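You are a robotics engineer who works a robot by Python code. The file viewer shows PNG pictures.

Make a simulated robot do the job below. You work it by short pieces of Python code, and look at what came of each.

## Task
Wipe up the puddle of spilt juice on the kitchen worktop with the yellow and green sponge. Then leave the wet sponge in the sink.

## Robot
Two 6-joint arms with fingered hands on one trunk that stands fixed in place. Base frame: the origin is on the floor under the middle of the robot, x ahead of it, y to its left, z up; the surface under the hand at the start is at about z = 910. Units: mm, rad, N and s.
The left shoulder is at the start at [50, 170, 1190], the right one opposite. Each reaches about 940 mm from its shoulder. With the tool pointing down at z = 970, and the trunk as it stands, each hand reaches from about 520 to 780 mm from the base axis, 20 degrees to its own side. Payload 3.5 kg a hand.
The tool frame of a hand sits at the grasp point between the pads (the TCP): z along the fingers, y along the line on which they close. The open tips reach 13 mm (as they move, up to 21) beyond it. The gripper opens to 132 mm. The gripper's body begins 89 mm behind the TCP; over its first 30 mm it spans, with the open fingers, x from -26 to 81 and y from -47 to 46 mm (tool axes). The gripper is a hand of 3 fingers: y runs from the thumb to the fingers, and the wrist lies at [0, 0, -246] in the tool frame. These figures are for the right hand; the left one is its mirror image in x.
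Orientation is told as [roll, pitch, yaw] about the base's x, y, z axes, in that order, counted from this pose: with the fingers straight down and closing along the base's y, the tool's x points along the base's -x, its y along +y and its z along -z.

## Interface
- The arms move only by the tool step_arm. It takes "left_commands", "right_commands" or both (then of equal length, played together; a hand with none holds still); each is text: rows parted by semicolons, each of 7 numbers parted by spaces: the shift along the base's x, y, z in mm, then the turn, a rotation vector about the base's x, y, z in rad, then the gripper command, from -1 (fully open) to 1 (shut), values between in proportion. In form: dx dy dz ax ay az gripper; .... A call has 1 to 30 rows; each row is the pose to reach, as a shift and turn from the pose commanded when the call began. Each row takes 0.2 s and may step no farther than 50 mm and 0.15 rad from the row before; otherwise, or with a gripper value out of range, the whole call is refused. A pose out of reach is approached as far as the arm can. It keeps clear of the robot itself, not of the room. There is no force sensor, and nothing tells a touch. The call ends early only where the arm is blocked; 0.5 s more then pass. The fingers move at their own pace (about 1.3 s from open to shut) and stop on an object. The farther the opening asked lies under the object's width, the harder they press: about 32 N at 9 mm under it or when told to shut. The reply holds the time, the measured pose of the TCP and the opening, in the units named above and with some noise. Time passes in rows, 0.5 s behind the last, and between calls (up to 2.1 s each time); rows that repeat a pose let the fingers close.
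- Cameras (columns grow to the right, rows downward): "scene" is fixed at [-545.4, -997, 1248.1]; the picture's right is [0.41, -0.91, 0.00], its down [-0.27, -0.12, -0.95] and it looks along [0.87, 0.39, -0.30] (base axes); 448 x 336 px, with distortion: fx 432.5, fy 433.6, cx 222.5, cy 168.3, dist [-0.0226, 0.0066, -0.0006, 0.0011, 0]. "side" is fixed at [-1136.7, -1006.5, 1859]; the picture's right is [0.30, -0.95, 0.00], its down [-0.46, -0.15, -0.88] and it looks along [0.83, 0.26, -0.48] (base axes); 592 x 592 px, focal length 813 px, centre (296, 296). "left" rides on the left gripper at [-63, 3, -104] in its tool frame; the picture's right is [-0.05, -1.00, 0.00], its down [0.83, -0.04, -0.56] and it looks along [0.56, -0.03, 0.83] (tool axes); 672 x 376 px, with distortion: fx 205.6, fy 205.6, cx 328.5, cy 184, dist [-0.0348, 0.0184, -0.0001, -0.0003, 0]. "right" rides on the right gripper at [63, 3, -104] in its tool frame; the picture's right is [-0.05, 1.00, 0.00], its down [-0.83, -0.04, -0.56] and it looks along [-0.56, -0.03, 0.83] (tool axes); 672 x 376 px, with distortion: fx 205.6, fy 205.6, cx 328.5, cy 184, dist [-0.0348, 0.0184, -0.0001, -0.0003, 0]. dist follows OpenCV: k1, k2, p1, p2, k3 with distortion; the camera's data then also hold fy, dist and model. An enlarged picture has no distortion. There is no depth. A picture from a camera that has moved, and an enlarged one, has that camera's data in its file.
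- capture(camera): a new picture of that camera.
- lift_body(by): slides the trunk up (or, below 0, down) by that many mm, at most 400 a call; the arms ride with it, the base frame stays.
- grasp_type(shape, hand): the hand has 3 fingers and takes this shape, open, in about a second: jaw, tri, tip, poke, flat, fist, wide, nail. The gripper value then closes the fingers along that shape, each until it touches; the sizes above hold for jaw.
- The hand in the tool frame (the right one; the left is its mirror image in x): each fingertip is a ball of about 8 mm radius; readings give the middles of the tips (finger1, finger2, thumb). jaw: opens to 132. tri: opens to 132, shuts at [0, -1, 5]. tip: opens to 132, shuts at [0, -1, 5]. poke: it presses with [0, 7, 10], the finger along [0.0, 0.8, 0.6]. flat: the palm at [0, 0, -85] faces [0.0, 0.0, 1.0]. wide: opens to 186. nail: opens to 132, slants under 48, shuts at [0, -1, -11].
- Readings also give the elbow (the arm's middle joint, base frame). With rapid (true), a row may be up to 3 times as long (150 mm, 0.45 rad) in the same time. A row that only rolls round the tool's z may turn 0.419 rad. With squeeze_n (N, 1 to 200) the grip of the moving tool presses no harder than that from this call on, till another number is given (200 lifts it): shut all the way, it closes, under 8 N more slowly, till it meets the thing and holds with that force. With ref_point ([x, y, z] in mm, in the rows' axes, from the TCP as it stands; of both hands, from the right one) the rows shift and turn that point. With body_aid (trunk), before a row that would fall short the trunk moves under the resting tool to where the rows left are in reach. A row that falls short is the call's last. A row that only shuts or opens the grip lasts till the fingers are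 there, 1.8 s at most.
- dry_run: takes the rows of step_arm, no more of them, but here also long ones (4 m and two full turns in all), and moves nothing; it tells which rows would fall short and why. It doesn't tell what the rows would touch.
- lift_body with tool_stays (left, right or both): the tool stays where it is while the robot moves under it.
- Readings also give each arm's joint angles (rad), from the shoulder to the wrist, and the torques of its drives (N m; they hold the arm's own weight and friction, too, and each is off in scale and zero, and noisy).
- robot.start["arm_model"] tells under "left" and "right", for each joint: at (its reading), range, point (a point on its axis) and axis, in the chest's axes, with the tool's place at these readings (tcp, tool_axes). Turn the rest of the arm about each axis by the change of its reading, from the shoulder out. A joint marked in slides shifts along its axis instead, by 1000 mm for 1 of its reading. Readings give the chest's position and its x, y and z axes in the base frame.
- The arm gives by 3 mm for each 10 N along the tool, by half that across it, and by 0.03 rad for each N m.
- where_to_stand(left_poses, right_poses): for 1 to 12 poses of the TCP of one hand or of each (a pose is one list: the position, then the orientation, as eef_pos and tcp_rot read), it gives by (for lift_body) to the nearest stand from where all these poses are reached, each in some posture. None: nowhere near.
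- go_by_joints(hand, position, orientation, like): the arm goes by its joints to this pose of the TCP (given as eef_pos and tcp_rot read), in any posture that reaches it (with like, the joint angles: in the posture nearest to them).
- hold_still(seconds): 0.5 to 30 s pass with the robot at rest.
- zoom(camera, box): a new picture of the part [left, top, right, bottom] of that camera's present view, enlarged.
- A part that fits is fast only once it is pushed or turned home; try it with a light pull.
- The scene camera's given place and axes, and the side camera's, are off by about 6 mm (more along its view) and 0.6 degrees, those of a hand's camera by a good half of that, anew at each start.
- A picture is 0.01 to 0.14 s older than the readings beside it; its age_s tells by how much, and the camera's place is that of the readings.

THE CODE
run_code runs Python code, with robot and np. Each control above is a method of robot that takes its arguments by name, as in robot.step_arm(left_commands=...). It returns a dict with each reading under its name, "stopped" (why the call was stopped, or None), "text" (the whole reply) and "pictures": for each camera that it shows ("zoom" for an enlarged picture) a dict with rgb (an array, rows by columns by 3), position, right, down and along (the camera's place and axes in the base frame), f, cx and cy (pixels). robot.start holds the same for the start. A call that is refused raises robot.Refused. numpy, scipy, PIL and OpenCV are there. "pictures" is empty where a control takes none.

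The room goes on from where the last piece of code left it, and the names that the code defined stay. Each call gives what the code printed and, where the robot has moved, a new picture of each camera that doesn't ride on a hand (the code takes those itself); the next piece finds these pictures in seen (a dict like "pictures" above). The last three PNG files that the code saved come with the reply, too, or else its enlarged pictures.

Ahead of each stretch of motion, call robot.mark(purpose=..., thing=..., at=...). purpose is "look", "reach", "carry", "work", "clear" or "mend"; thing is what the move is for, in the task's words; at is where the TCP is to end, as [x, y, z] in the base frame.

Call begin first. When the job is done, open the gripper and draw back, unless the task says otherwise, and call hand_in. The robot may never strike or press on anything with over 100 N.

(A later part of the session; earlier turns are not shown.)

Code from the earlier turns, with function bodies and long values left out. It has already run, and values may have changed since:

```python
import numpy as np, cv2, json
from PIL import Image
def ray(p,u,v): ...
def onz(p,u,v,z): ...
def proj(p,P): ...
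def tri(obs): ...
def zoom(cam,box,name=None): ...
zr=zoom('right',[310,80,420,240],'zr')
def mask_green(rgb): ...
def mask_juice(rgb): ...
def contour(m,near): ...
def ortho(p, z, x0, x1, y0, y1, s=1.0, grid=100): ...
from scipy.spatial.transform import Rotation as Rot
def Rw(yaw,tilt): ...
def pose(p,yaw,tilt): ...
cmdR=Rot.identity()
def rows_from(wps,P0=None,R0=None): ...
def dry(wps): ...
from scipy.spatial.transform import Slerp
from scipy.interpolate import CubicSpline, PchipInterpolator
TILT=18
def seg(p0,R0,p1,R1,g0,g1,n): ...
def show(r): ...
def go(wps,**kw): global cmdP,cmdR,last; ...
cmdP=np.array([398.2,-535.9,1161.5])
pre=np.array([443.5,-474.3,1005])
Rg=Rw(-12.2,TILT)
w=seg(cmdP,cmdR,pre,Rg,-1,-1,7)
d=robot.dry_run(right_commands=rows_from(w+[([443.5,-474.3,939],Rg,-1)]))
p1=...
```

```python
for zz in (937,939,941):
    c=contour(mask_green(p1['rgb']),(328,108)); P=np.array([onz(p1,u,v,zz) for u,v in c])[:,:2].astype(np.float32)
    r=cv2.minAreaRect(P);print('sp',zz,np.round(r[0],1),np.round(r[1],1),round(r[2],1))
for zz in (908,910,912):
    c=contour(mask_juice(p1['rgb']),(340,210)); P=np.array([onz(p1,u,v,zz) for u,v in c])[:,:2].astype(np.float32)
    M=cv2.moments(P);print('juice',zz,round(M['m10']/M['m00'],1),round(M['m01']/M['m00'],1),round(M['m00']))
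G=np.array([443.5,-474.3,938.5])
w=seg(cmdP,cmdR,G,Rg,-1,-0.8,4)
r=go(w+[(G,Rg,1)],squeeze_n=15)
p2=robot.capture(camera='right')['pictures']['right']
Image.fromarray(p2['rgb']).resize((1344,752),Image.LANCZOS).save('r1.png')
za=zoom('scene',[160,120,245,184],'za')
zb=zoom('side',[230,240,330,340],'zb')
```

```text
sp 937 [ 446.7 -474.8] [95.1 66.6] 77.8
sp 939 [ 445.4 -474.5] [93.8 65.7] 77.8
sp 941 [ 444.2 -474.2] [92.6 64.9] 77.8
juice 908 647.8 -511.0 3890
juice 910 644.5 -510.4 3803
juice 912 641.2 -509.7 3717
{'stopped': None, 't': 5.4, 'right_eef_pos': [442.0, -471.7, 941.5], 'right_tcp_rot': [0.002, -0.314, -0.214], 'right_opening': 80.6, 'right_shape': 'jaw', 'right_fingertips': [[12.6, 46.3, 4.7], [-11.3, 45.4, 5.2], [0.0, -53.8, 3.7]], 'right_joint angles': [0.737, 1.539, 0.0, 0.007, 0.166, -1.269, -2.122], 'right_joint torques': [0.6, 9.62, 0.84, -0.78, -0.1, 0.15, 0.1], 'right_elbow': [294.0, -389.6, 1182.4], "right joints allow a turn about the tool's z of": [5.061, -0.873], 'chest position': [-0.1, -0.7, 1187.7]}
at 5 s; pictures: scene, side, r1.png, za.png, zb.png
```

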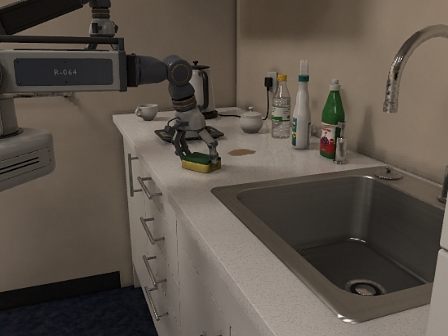

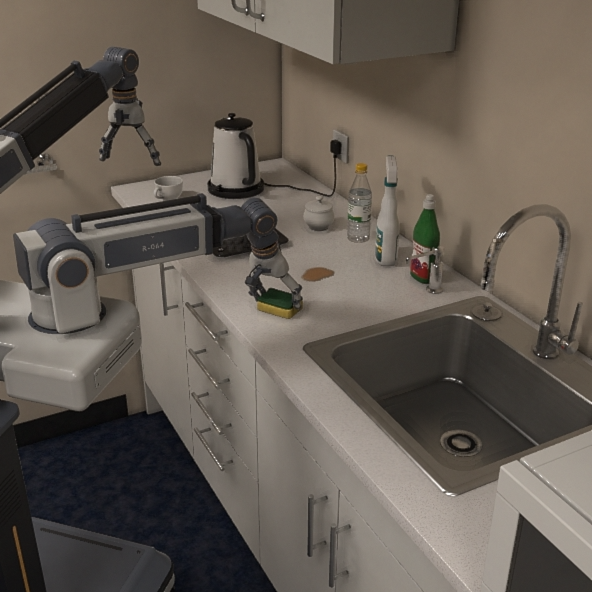

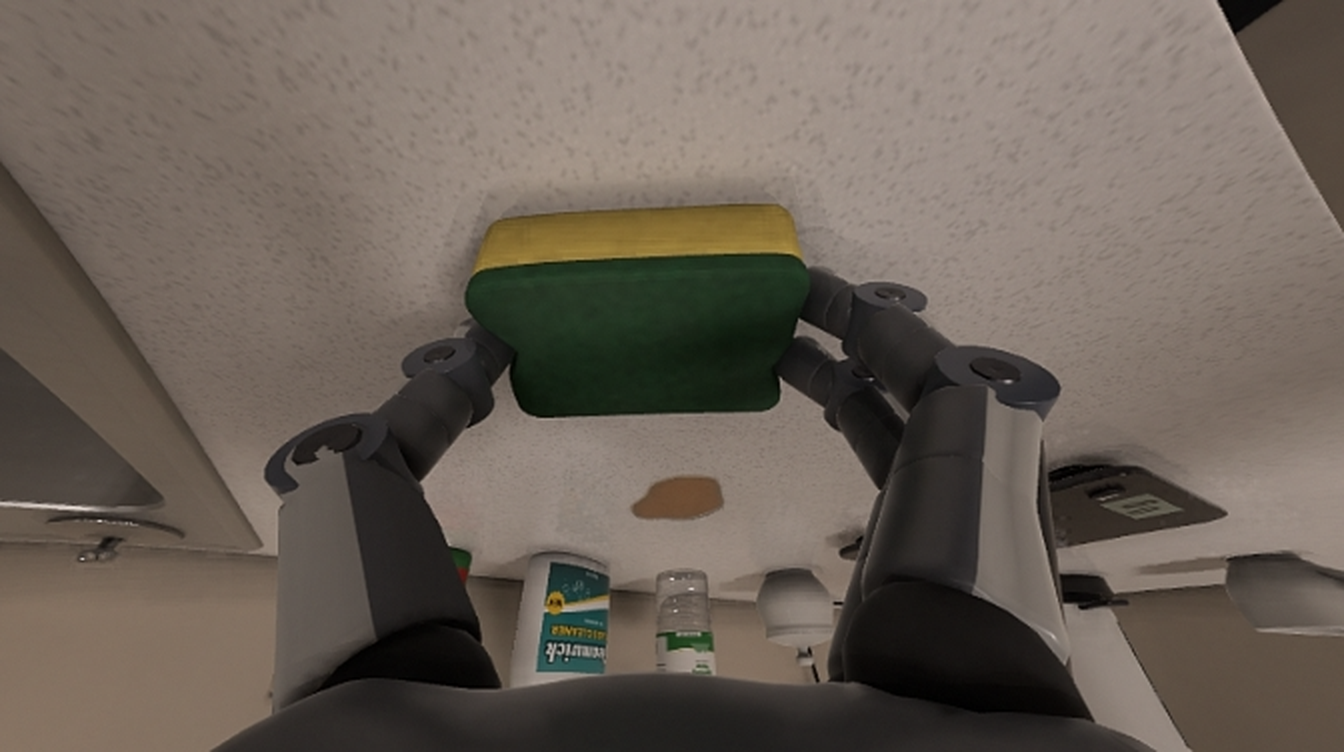

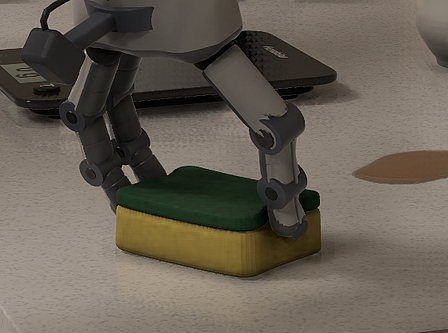

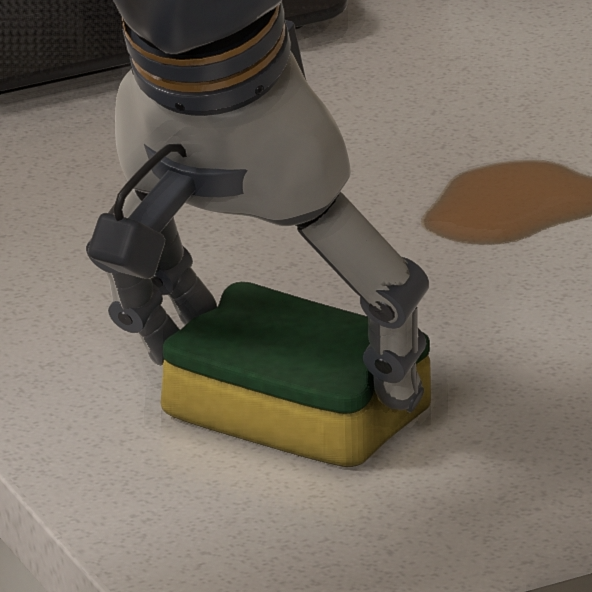

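```python
def toolR(r): return Rot.from_euler('xyz',r['right_tcp_rot']).as_matrix()@np.diag([-1,1,-1])
def tips(r): return np.array(r['right_eef_pos'])+np.array(r['right_fingertips'])@toolR(r).T
print(tips(last).round(1))
rr=robot.capture(camera='left'); print(rr.keys())
za=zoom('scene',[170,135,230,180],'za')
zb=zoom('right',[215,85,475,230],'zb')
zl2=zoom('left',[490,160,600,240],'zl2')
```

```text
[[ 441.5 -424.2  933.2]
 [ 463.7 -429.9  940.1]
 [ 431.7 -524.5  937.9]]
dict_keys(['stopped', 'text', 'taken', 'pictures'])
at 5 s; pictures: za.png, zb.png, zl2.png
```

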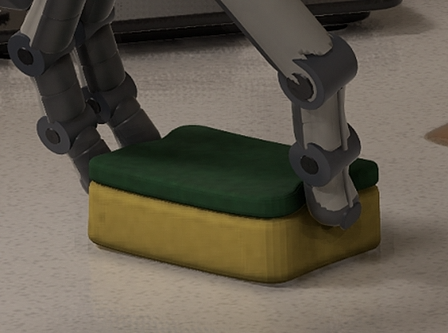

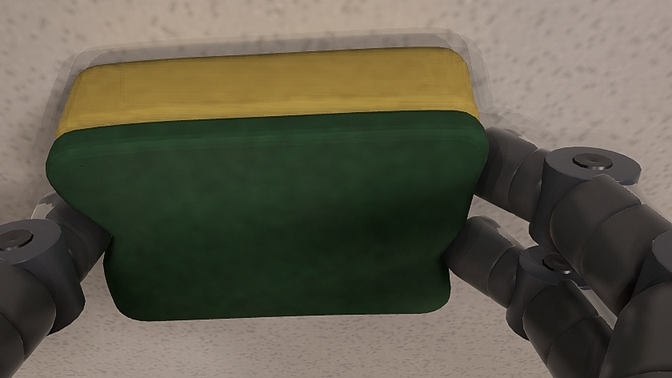

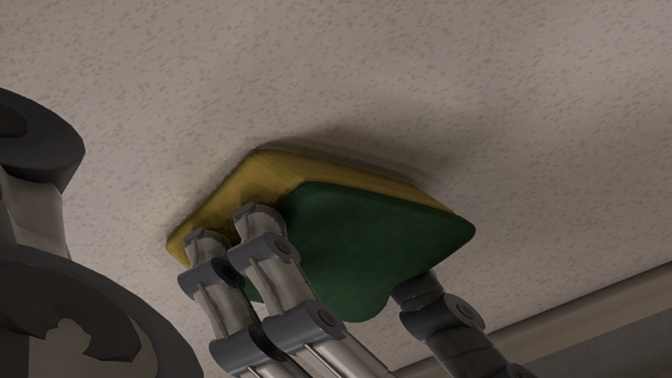

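```python
G2=np.array([444.5,-474.3,930.5])
robot.mark(purpose='mend',thing='yellow and green sponge',at=list(G2))
r=go([(G,Rg,-0.6),(G2,Rg,-0.6),(G2,Rg,1)],squeeze_n=15)
print(tips(last).round(1))
p2=robot.capture(camera='right')['pictures']['right']
za=zoom('scene',[170,135,230,180],'za')
zb=zoom('right',[215,85,475,230],'zb')
zl2=zoom('left',[490,160,600,240],'zl2')
```

```text
{'stopped': None, 't': 7.6, 'right_eef_pos': [444.0, -474.7, 933.4], 'right_tcp_rot': [0.0, -0.314, -0.214], 'right_opening': 81.4, 'right_shape': 'jaw', 'right_fingertips': [[12.9, 48.0, 5.2], [-12.6, 46.7, 4.9], [-0.7, -52.9, 3.6]], 'right_joint angles': [0.735, 1.522, 0.0, 0.01, 0.166, -1.251, -2.124], 'right_joint torques': [1.0, 9.34, 0.81, -0.82, -0.11, 0.19, 0.08], 'right_elbow': [294.1, -391.8, 1173.9], "right joints allow a turn about the tool's z of": [5.061, -0.873], 'chest position': [-0.1, -0.8, 1187.7]}
[[ 443.8 -425.5  924.5]
 [ 467.1 -431.9  932.6]
 [ 434.5 -526.8  930.2]]
at 8 s; pictures: scene, side, za.png, zb.png, zl2.png
```

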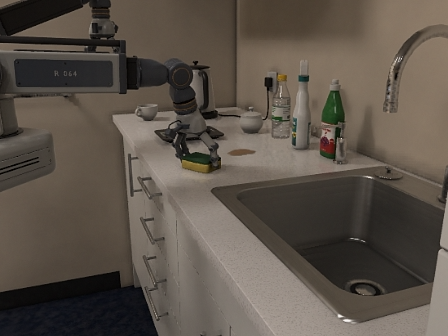

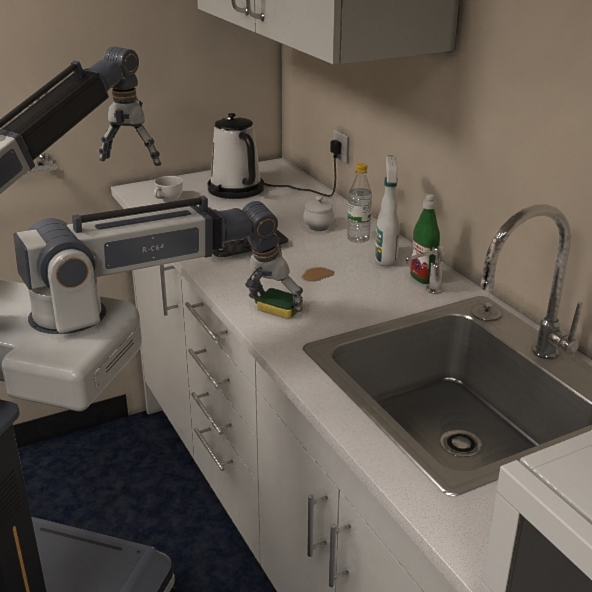

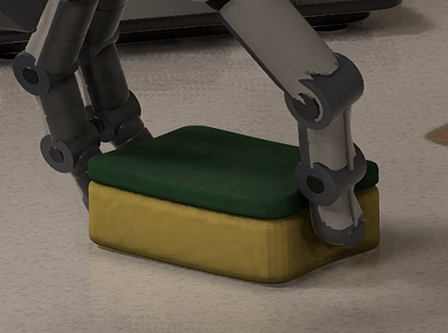

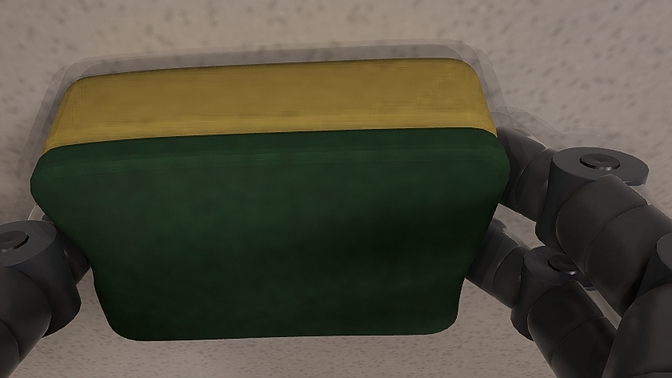

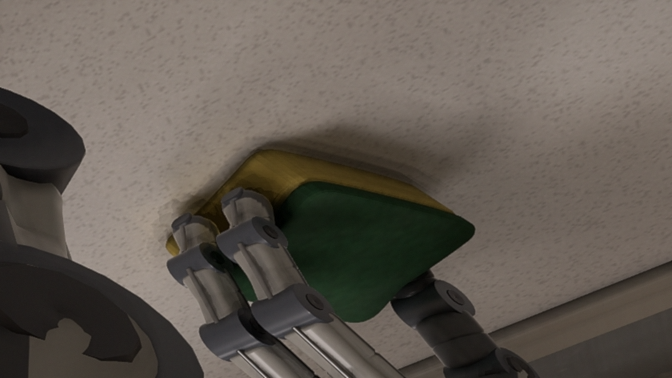

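```python
c=contour(mask_juice(zr['rgb']),(290,305)); PJ=np.array([onz(zr,u,v,910) for u,v in c])[:,:2]
YW=-28; a=np.radians(YW); U=np.array([np.cos(a),np.sin(a),0]); V=np.array([-np.sin(a),np.cos(a),0]); C0=np.array([647.5,-511.5,0])
su=(PJ-C0[:2])@U[:2]; sv=(PJ-C0[:2])@V[:2]; print(su.min(),su.max(),sv.min(),sv.max())
vc=(sv.min()+sv.max())/2
Rwp=Rw(YW,TILT)
def W(s,v=0,z=928.5): return C0+U*(s-1.5)+V*(v+vc+1)+np.array([0,0,z])
S=W(-85); print(S)
def path(pts,Rs,n,g=1,ease=0.6):
    pts=np.array(pts,float); d=np.r_[0,np.cumsum(np.linalg.norm(np.diff(pts,axis=0),axis=1))]; d/=d[-1]
    f=PchipInterpolator(d,pts); sl=Slerp(d,Rot.concatenate(Rs))
    k=np.arange(1,n+1)/n; s=np.clip(ease*(1-np.cos(np.pi*k))/2+(1-ease)*k,0,1)
    return [(f(t),sl(t),g) for t in s]
m1=cmdP+(S-cmdP)*0.12+[0,0,22]; m2=cmdP+(S-cmdP)*0.88+[0,0,22]
w=path([cmdP,m1,m2,S],[cmdR,cmdR,Rwp,Rwp],9)
d=robot.dry_run(right_commands=rows_from(w+[(W(70),Rwp,1)]));print(d['text'])
if 'every row is in reach' in d['text']:
    robot.mark(purpose='carry',thing='yellow and green sponge',at=list(S))
    r=go(w); print(tips(last).round(1))
    p3=robot.capture(camera='right')['pictures']['right']
    Image.fromarray(p3['rgb']).resize((1344,752),Image.LANCZOS).save('r1.png')
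    za=zoom('scene',[190,115,280,182],'za')
    zb=zoom('side',[260,220,360,320],'zb')
```

```text
-44.860180338857866 42.72360891119393 -30.866392557201852 33.43563448882962
[ 572.19759779 -468.87350924  928.5       ]
every row is in reach
right fingertips at the last pose, as now bent (base frame): [[722.0, -494.0, 922.0], [741.0, -507.0, 930.0], [684.0, -588.0, 928.0]]
{'stopped': None, 't': 10.0, 'right_eef_pos': [570.7, -467.2, 933.6], 'right_tcp_rot': [-0.005, -0.319, -0.486], 'right_opening': 42.6, 'right_shape': 'jaw', 'right_fingertips': [[11.8, 26.2, 6.0], [-12.2, 23.6, 4.2], [-0.1, -32.1, 2.5]], 'right_joint angles': [0.522, 1.529, 0.0, 0.103, 0.005, -1.21, -1.606], 'right_joint torques': [0.0, 9.12, 1.15, 0.66, 0.29, 0.37, 0.09], 'right_elbow': [416.2, -379.5, 1173.0], "right joints allow a turn about the tool's z of": [4.538, -1.396], 'chest position': [-0.4, -0.5, 1187.7]}
[[ 574.7 -439.7  924.1]
 [ 593.2 -452.4  933.3]
 [ 556.4 -496.   931.4]]
at 10 s; pictures: scene, side, r1.png, za.png, zb.png
```

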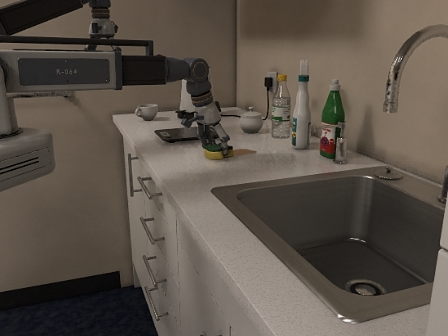

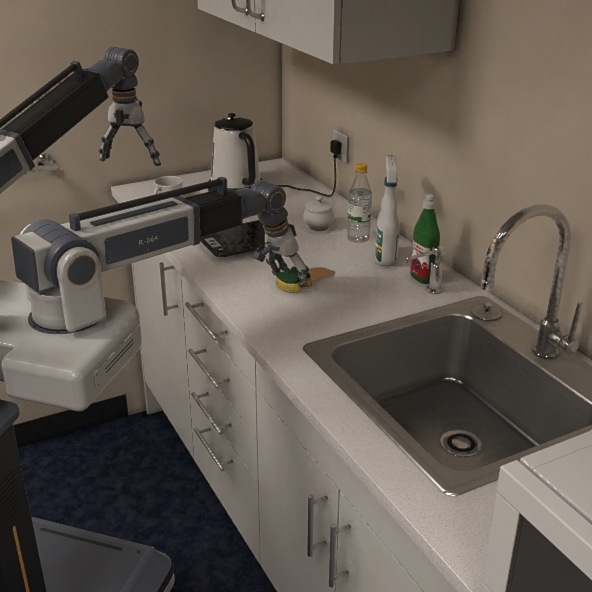

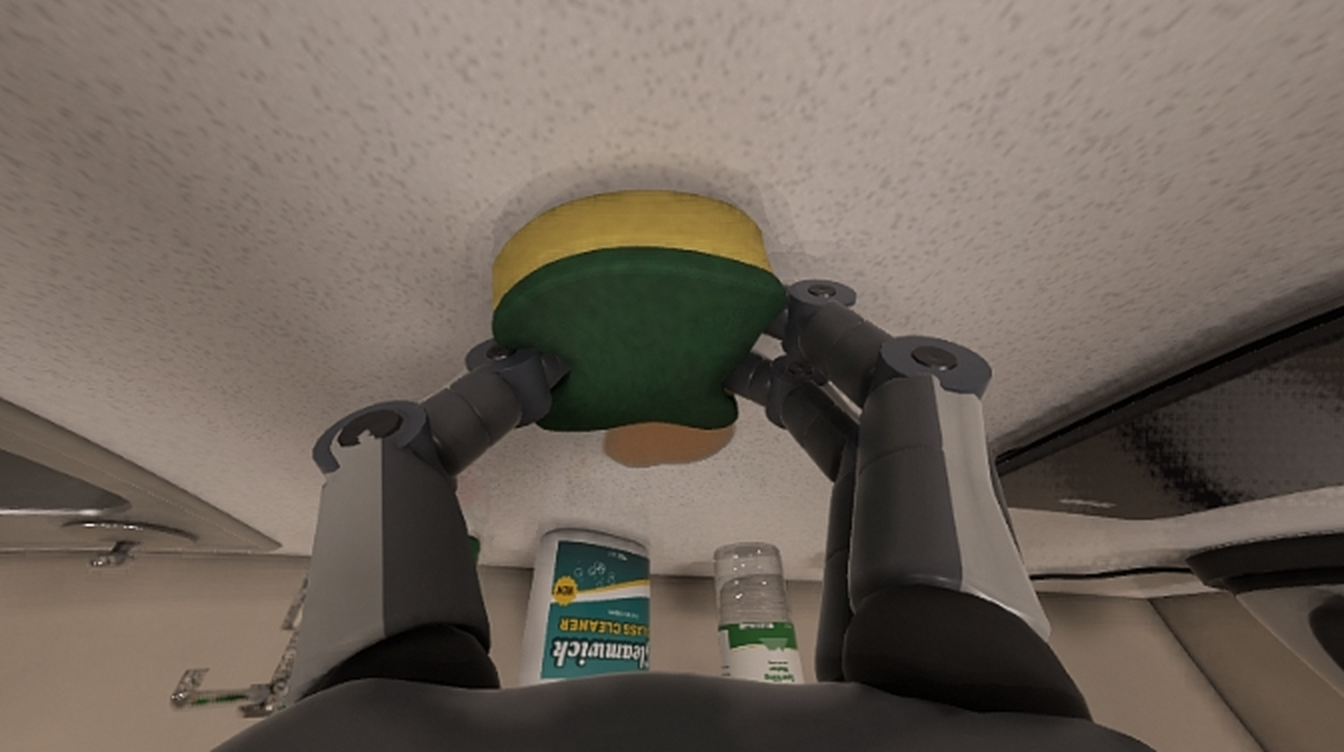

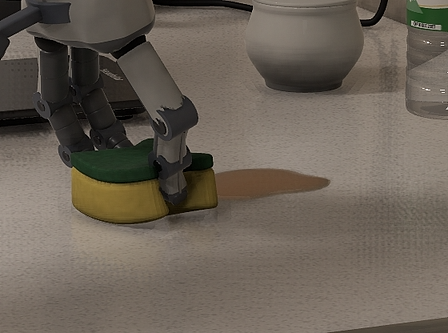

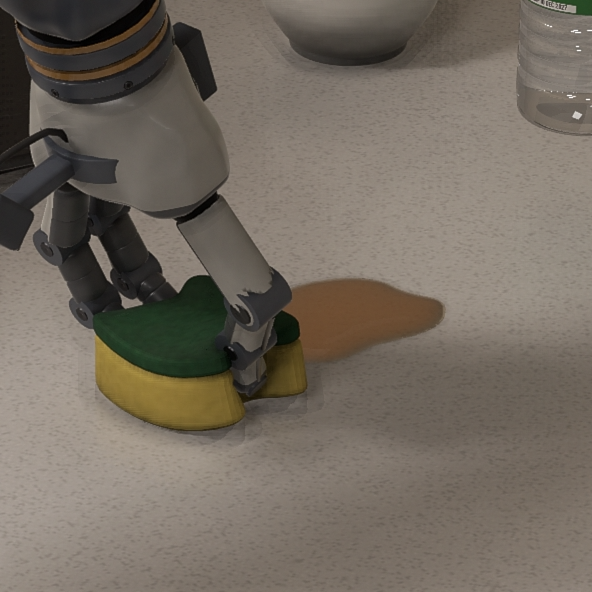

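```python
GH=1-2*72/132
robot.mark(purpose='work',thing='puddle of spilt juice',at=list(W(62)))
r=go([(cmdP,cmdR,GH)]); print(tips(last).round(1))
p3=robot.capture(camera='right')['pictures']['right']
Image.fromarray(p3['rgb']).resize((1344,752),Image.LANCZOS).save('r1.png')
za=zoom('scene',[190,125,265,181],'za')
zb=zoom('side',[260,220,360,320],'zb')
```

```text
{'stopped': None, 't': 11.6, 'right_eef_pos': [570.3, -468.4, 931.0], 'right_tcp_rot': [0.0, -0.31, -0.489], 'right_opening': 60.0, 'right_shape': 'jaw', 'right_fingertips': [[12.0, 39.1, 5.1], [-11.9, 38.8, 4.5], [0.0, -38.8, 3.9]], 'right_joint angles': [0.525, 1.529, 0.0, 0.105, 0.012, -1.216, -1.609], 'right_joint torques': [0.7, 10.75, 0.77, -1.36, -0.19, 0.02, 0.06], 'right_elbow': [415.9, -382.7, 1172.9], "right joints allow a turn about the tool's z of": [4.538, -1.396], 'chest position': [0.0, -0.6, 1187.7]}
[[ 580.  -429.2  922.5]
 [ 599.7 -440.1  930.3]
 [ 553.1 -503.2  927.3]]
at 12 s; pictures: scene, side, r1.png, za.png, zb.png
```

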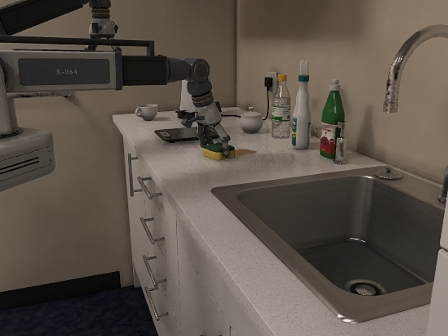

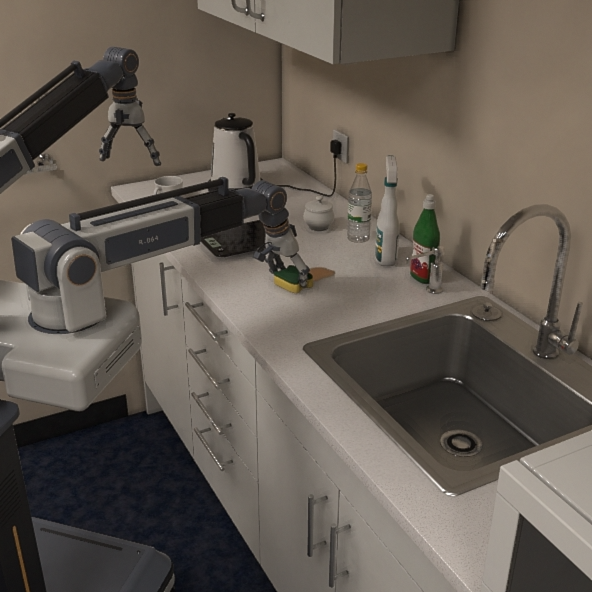

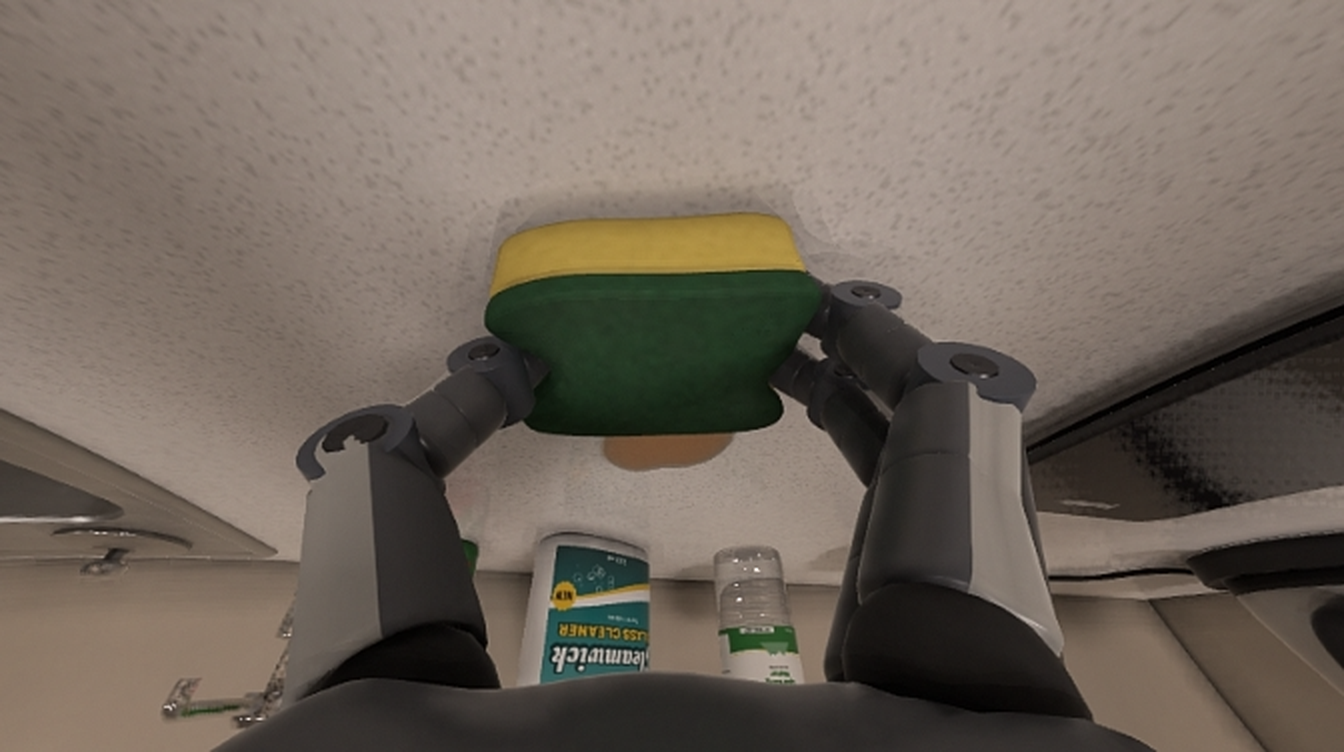

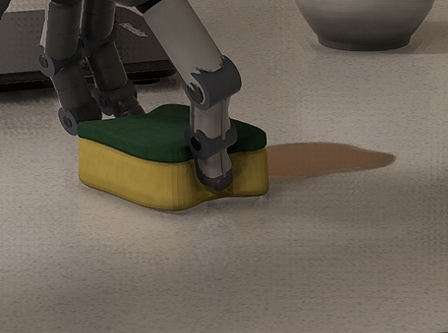

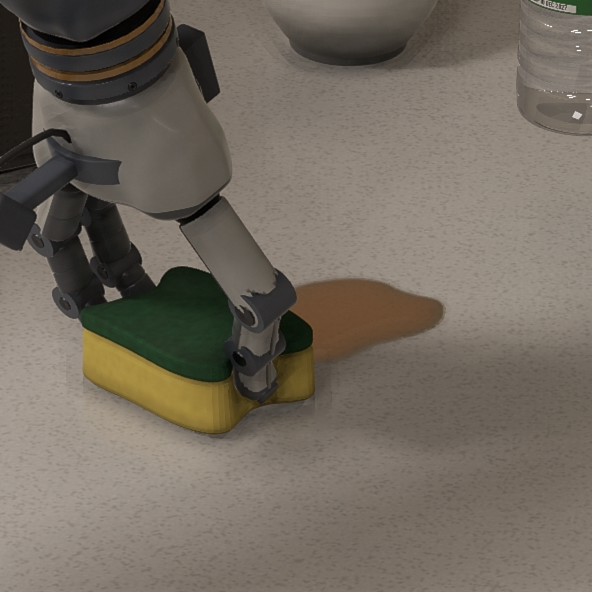

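```python
w=path([cmdP,W(-65,0,928),W(58,0,928)],[Rwp]*3,16,g=GH,ease=0.3)
r=go(w); print(tips(last).round(1))
p4=robot.capture(camera='right')['pictures']['right']
Image.fromarray(p4['rgb']).resize((1344,752),Image.LANCZOS).save('r1.png')
za=zoom('scene',[200,120,290,187],'za')
zb=zoom('side',[270,215,370,315],'zb')
```

```text
{'stopped': None, 't': 15.2, 'right_eef_pos': [697.4, -535.1, 931.4], 'right_tcp_rot': [-0.001, -0.311, -0.489], 'right_opening': 68.1, 'right_shape': 'jaw', 'right_fingertips': [[11.7, 42.5, 5.5], [-11.9, 41.8, 5.7], [-0.1, -44.0, 4.7]], 'right_joint angles': [0.518, 1.536, 0.0, 0.248, 0.009, -1.225, -1.6], 'right_joint torques': [0.79, 13.4, 1.25, 0.52, -0.16, 0.43, 0.09], 'right_elbow': [540.9, -452.8, 1172.8], "right joints allow a turn about the tool's z of": [4.538, -1.396], 'chest position': [0.0, -0.6, 1187.7]}
[[ 709.  -493.2  922.5]
 [ 728.6 -504.4  929.6]
 [ 678.1 -574.7  927. ]]
at 15 s; pictures: scene, side, r1.png, za.png, zb.png
```

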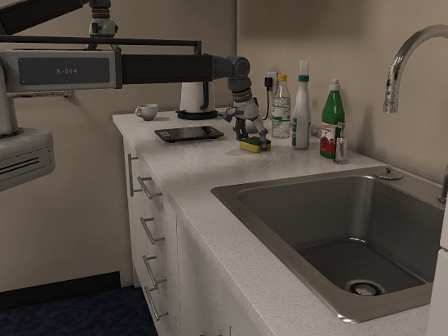

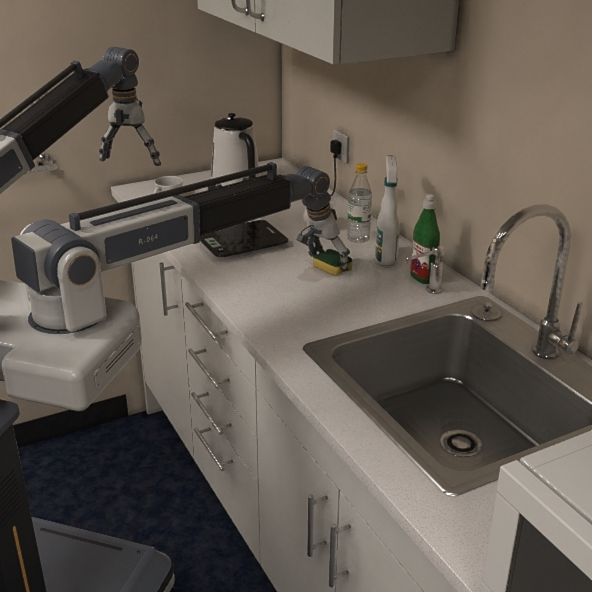

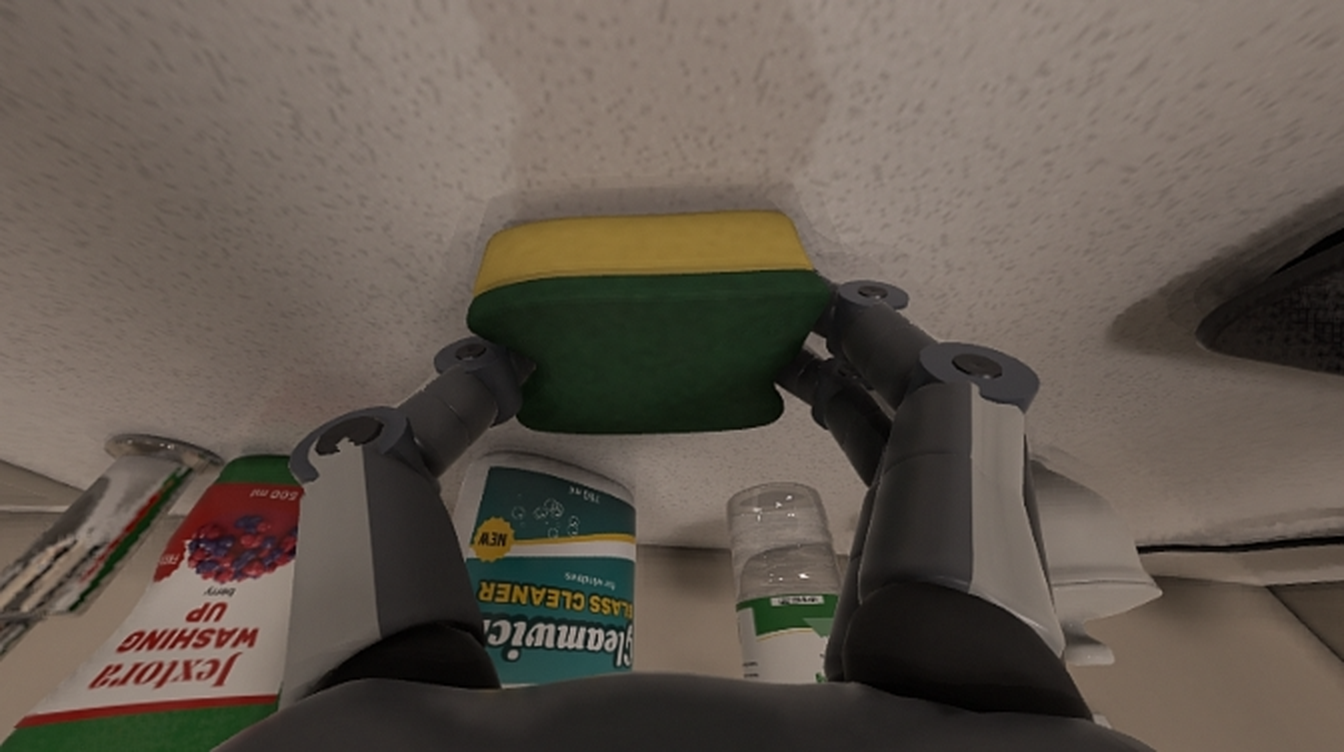

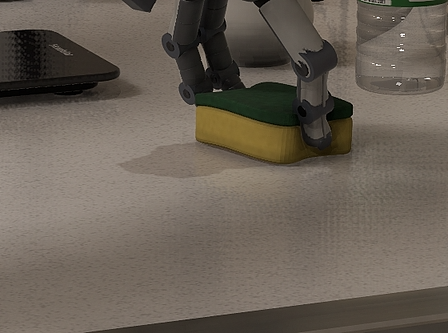

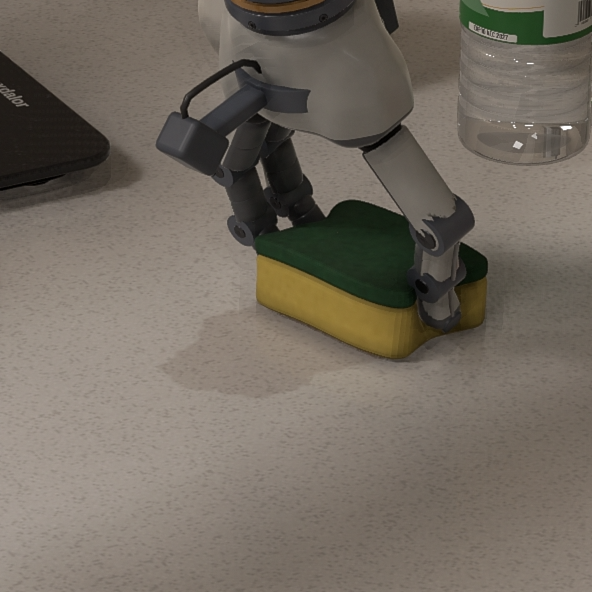

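```python
robot.mark(purpose='work',thing='puddle of spilt juice',at=list(W(-90,0,927.3)))
w=path([cmdP,W(45,0,927.3),W(-90,0,927.3)],[Rwp]*3,16,g=GH,ease=0.3)
r=go(w); print(tips(last).round(1))
p5=robot.capture(camera='right')['pictures']['right']
Image.fromarray(p5['rgb']).resize((1344,752),Image.LANCZOS).save('r1.png')
za=zoom('scene',[200,120,290,187],'za')
zb=zoom('side',[270,215,370,315],'zb')
```

```text
{'stopped': None, 't': 18.8, 'right_eef_pos': [567.4, -465.7, 930.2], 'right_tcp_rot': [0.0, -0.315, -0.488], 'right_opening': 68.6, 'right_shape': 'jaw', 'right_fingertips': [[11.7, 42.5, 5.5], [-11.9, 41.8, 5.7], [-0.1, -44.0, 4.7]], 'right_joint angles': [0.525, 1.525, 0.0, 0.099, 0.012, -1.211, -1.609], 'right_joint torques': [1.04, 9.05, 0.88, -2.0, -0.17, -0.5, 0.01], 'right_elbow': [413.5, -381.8, 1170.0], "right joints allow a turn about the tool's z of": [4.538, -1.396], 'chest position': [0.0, -0.6, 1187.7]}
[[ 579.  -423.7  921.3]
 [ 598.6 -434.9  928.5]
 [ 548.1 -505.3  925.8]]
at 19 s; pictures: scene, side, r1.png, za.png, zb.png
```

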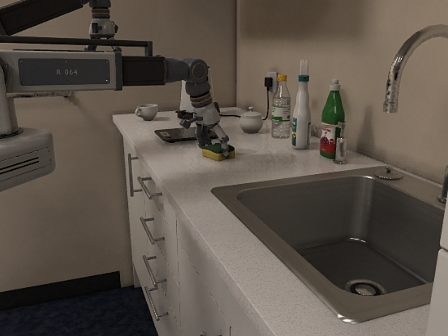

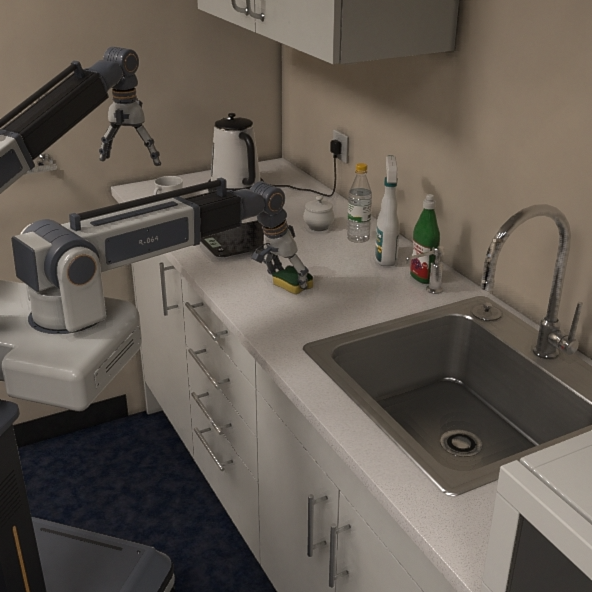

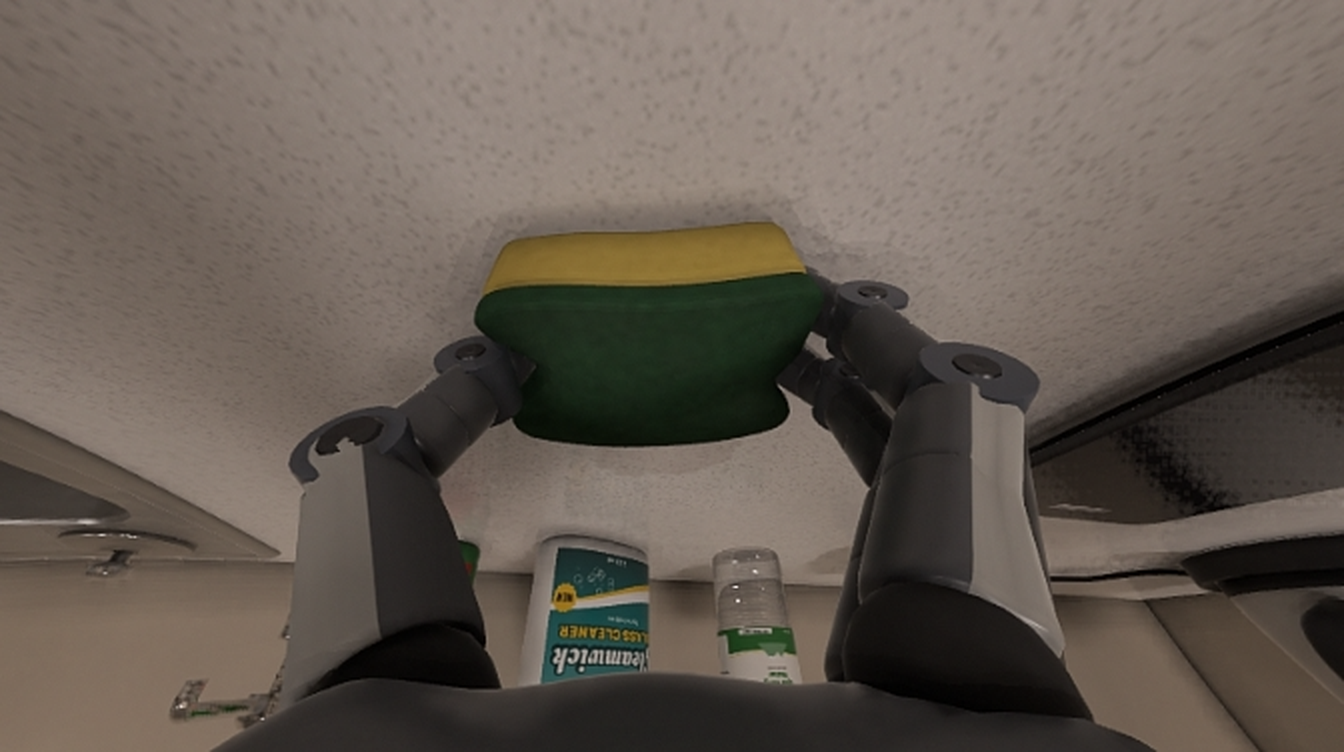

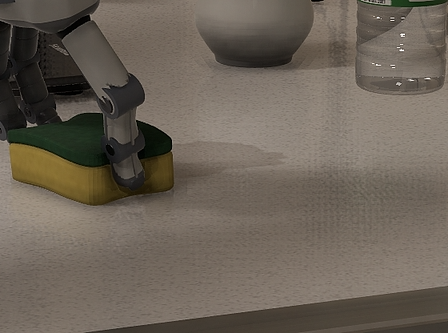

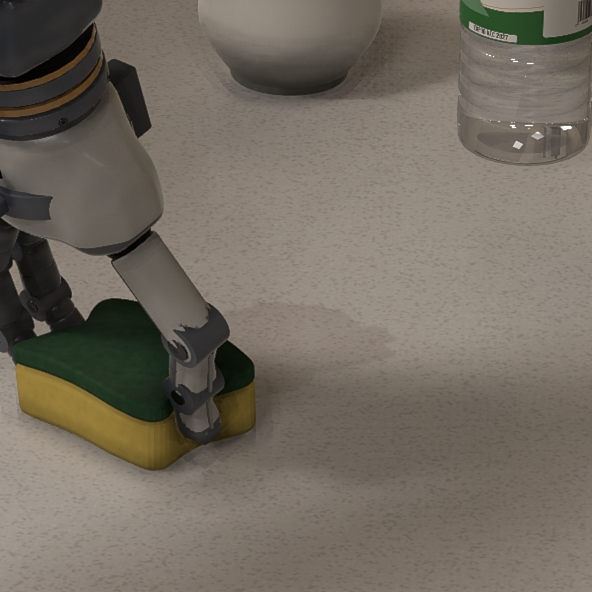

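```python
zb_prev=zb
robot.mark(purpose='work',thing='puddle of spilt juice',at=list(W(-88,0,927.3)))
w=path([cmdP,W(60,0,927.3)],[Rwp]*2,15,g=GH,ease=0.3)+path([W(60,0,927.3),W(-88,0,927.3)],[Rwp]*2,15,g=GH,ease=0.3)
r=go(w); print(tips(last).round(1))
p5=robot.capture(camera='right')['pictures']['right']
Image.fromarray(p5['rgb']).resize((1344,752),Image.LANCZOS).save('r1.png')
za=zoom('scene',[200,120,290,187],'za')
zb=zoom('side',[270,215,370,315],'zb')
```

```text
{'stopped': None, 't': 25.2, 'right_eef_pos': [568.9, -468.1, 929.4], 'right_tcp_rot': [0.0, -0.315, -0.488], 'right_opening': 68.6, 'right_shape': 'jaw', 'right_fingertips': [[11.7, 42.5, 5.5], [-11.9, 41.8, 5.7], [-0.1, -44.0, 4.7]], 'right_joint angles': [0.527, 1.524, 0.0, 0.101, 0.012, -1.21, -1.611], 'right_joint torques': [1.19, 9.14, 1.14, -2.49, -0.13, -0.54, 0.1], 'right_elbow': [413.5, -379.1, 1170.7], "right joints allow a turn about the tool's z of": [4.538, -1.396], 'chest position': [0.0, -0.6, 1187.7]}
[[ 580.5 -426.1  920.5]
 [ 600.1 -437.3  927.7]
 [ 549.6 -507.7  925. ]]
at 25 s; pictures: scene, side, r1.png, za.png, zb.png
```

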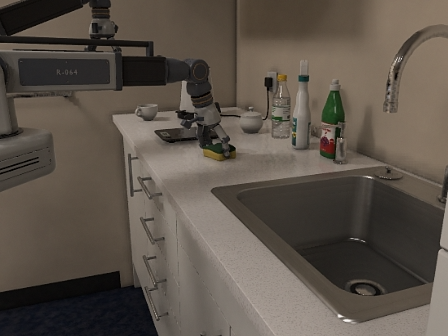

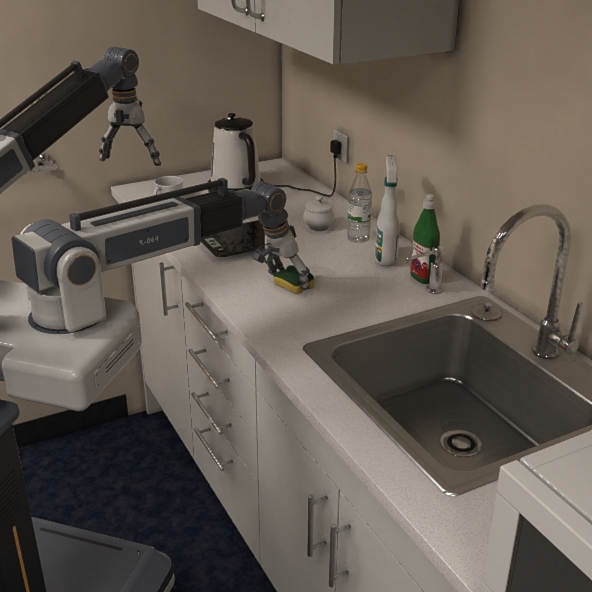

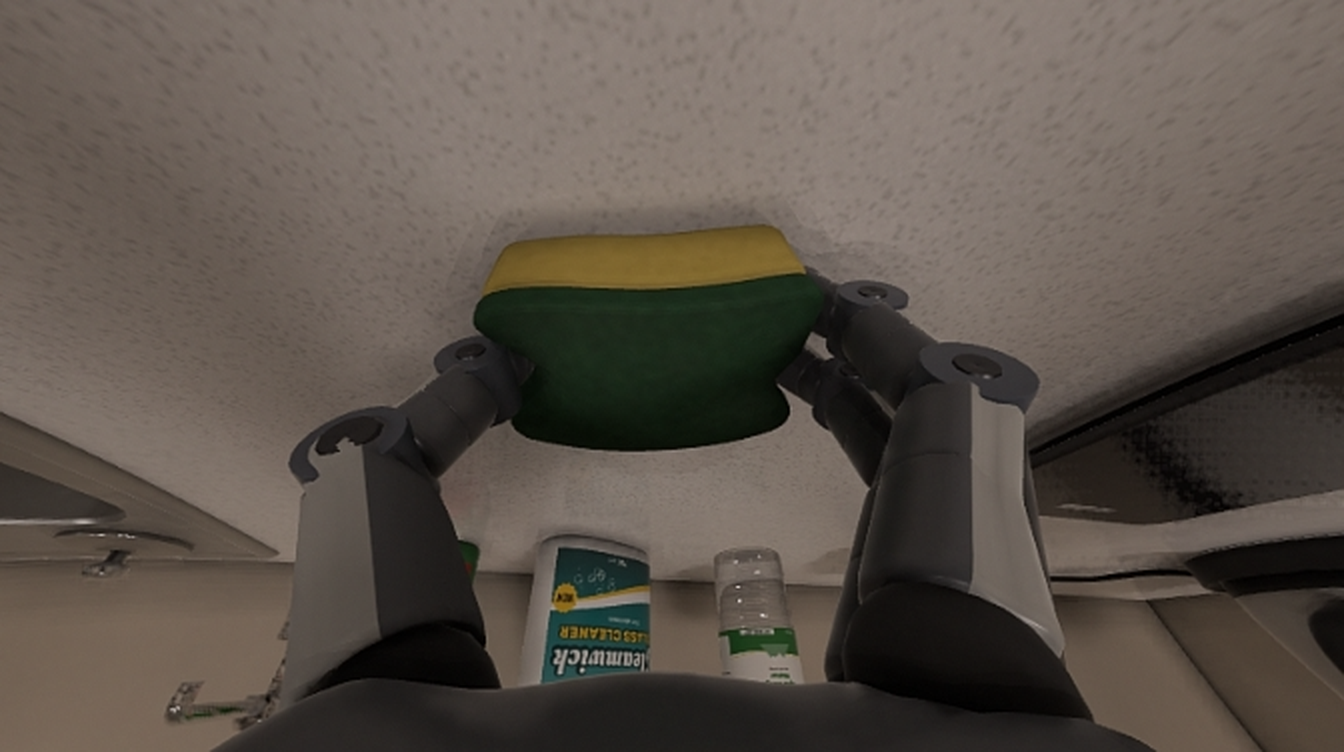

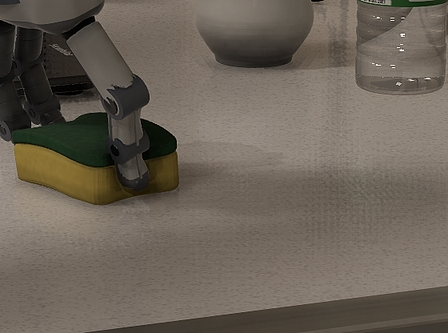

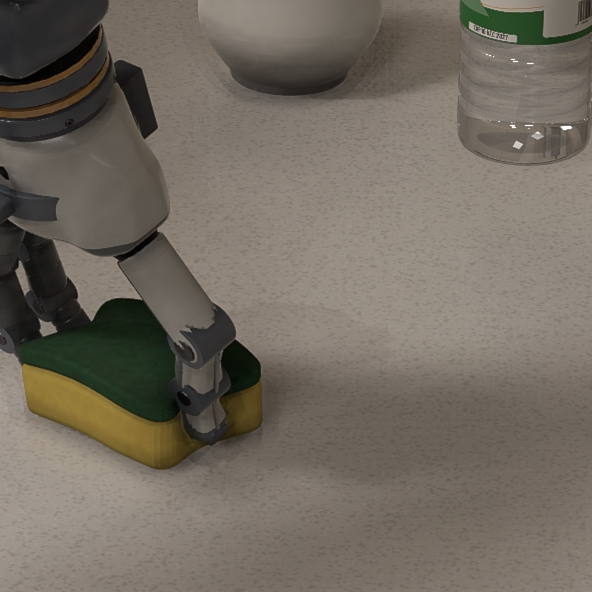

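```python
def avgz(cam,box,n=6):
    ps_=[robot.zoom(camera=cam,box=box)['pictures']['zoom'] for _ in range(n)]
    im=np.mean([p['rgb'].astype(float) for p in ps_],0); return im,ps_[0]
def enh(im,box,sig=2.5):
    b=cv2.GaussianBlur(im,(0,0),sig); x0,y0,x1,y1=box
    lo,hi=np.percentile(b[y0:y1,x0:x1].mean(2),[2,98]); m=b[y0:y1,x0:x1].reshape(-1,3).mean(0)
    return np.clip((b/m*m.mean()-lo)/(hi-lo)*200+30,0,255).astype(np.uint8)
im4,_=avgz('side',[270,215,370,315])
a_=enh(zb_prev['rgb'].astype(float),(270,260,480,400)); b_=enh(im4,(270,260,480,400))
Image.fromarray(np.hstack([a_,b_])).save('e1.png')
imc,_=avgz('scene',[200,120,290,187])
Image.fromarray(cv2.resize(enh(imc,(190,110,330,200),1.5),None,fx=2,fy=2)).save('e2.png')
iml,pl_=avgz('left',[540,50,672,170],3)
Image.fromarray(iml.astype(np.uint8)).save('e3.png')
```

```text
at 25 s; pictures: e1.png, e2.png, e3.png
```

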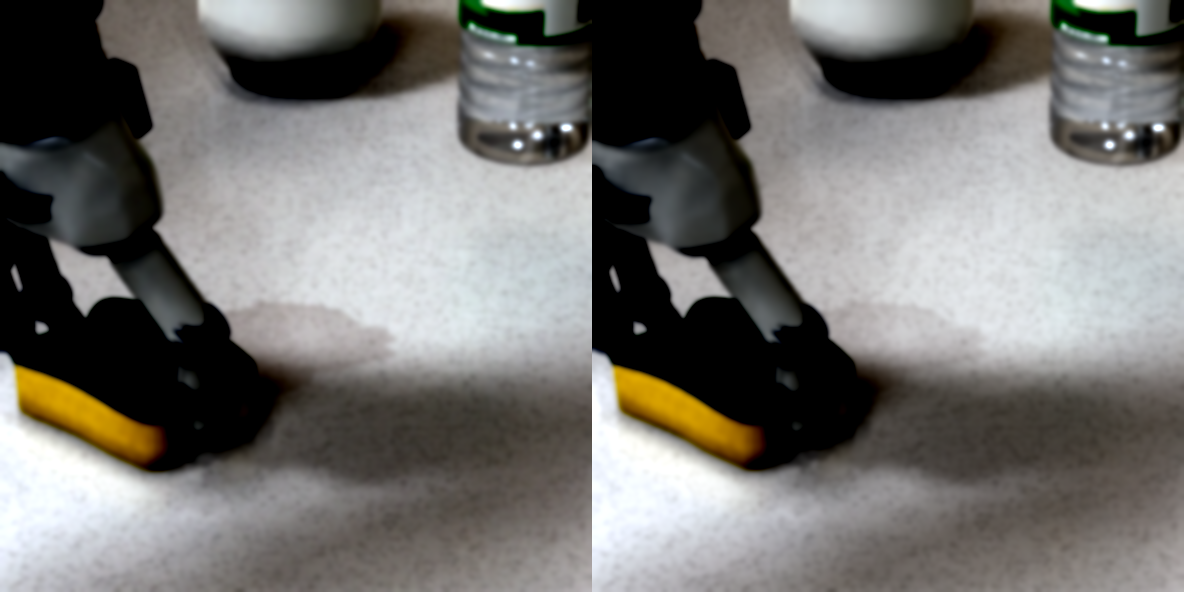

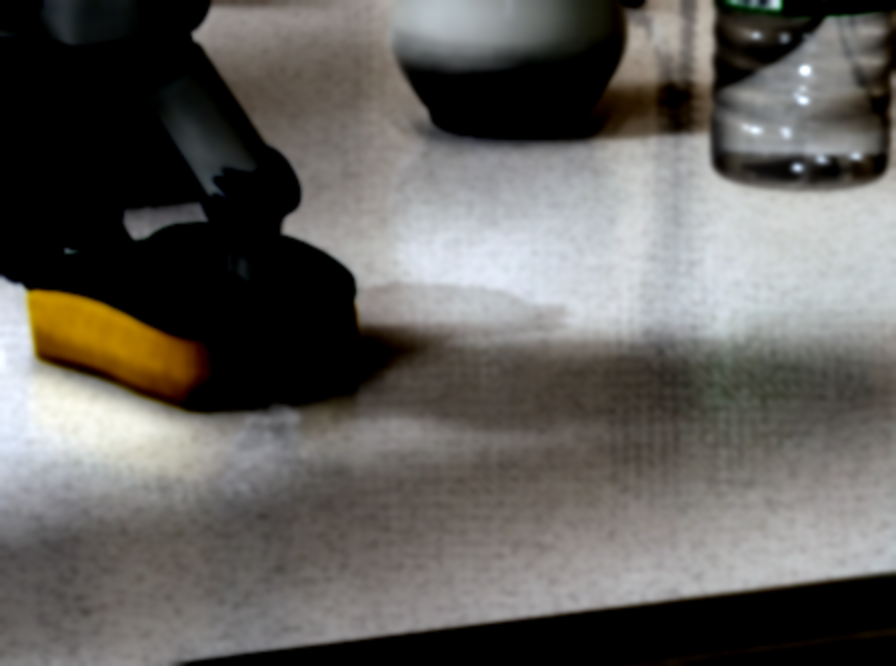

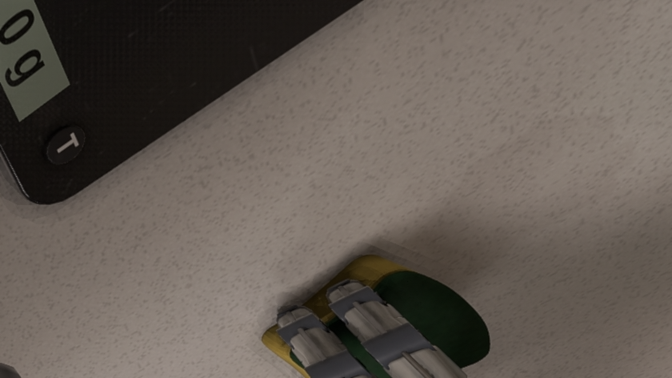

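```python
robot.mark(purpose='work',thing='puddle of spilt juice',at=list(W(-88,0,927.3)))
w=path([cmdP,W(60,0,927.3)],[Rwp]*2,15,g=GH,ease=0.3)+path([W(60,0,927.3),W(-88,0,927.3)],[Rwp]*2,15,g=GH,ease=0.3)
r=go(w); print(tips(last).round(1))
im6,_=avgz('side',[270,215,370,315])
Image.fromarray(np.hstack([im6.astype(np.uint8),enh(im6,(270,260,480,400))])).save('e1.png')
imc,_=avgz('scene',[200,120,290,187])
Image.fromarray(np.hstack([imc.astype(np.uint8),enh(imc,(190,110,330,200),1.5)])).save('e2.png')
iml,pl_=avgz('left',[540,50,672,170],3)
Image.fromarray(iml.astype(np.uint8)).save('e3.png')
```

```text
{'stopped': None, 't': 31.5, 'right_eef_pos': [569.2, -466.4, 930.9], 'right_tcp_rot': [0.0, -0.315, -0.488], 'right_opening': 68.6, 'right_shape': 'jaw', 'right_fingertips': [[11.7, 42.5, 5.5], [-11.9, 41.8, 5.7], [-0.1, -44.0, 4.7]], 'right_joint angles': [0.525, 1.525, 0.0, 0.101, 0.012, -1.211, -1.609], 'right_joint torques': [0.56, 9.12, 1.19, -2.72, -0.18, -0.56, 0.07], 'right_elbow': [414.4, -383.1, 1168.8], "right joints allow a turn about the tool's z of": [4.538, -1.396], 'chest position': [0.0, -0.7, 1187.7]}
[[ 580.8 -424.4  922. ]
 [ 600.4 -435.6  929.2]
 [ 549.9 -506.   926.5]]
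at 32 s; pictures: scene, side, e1.png, e2.png, e3.png
```

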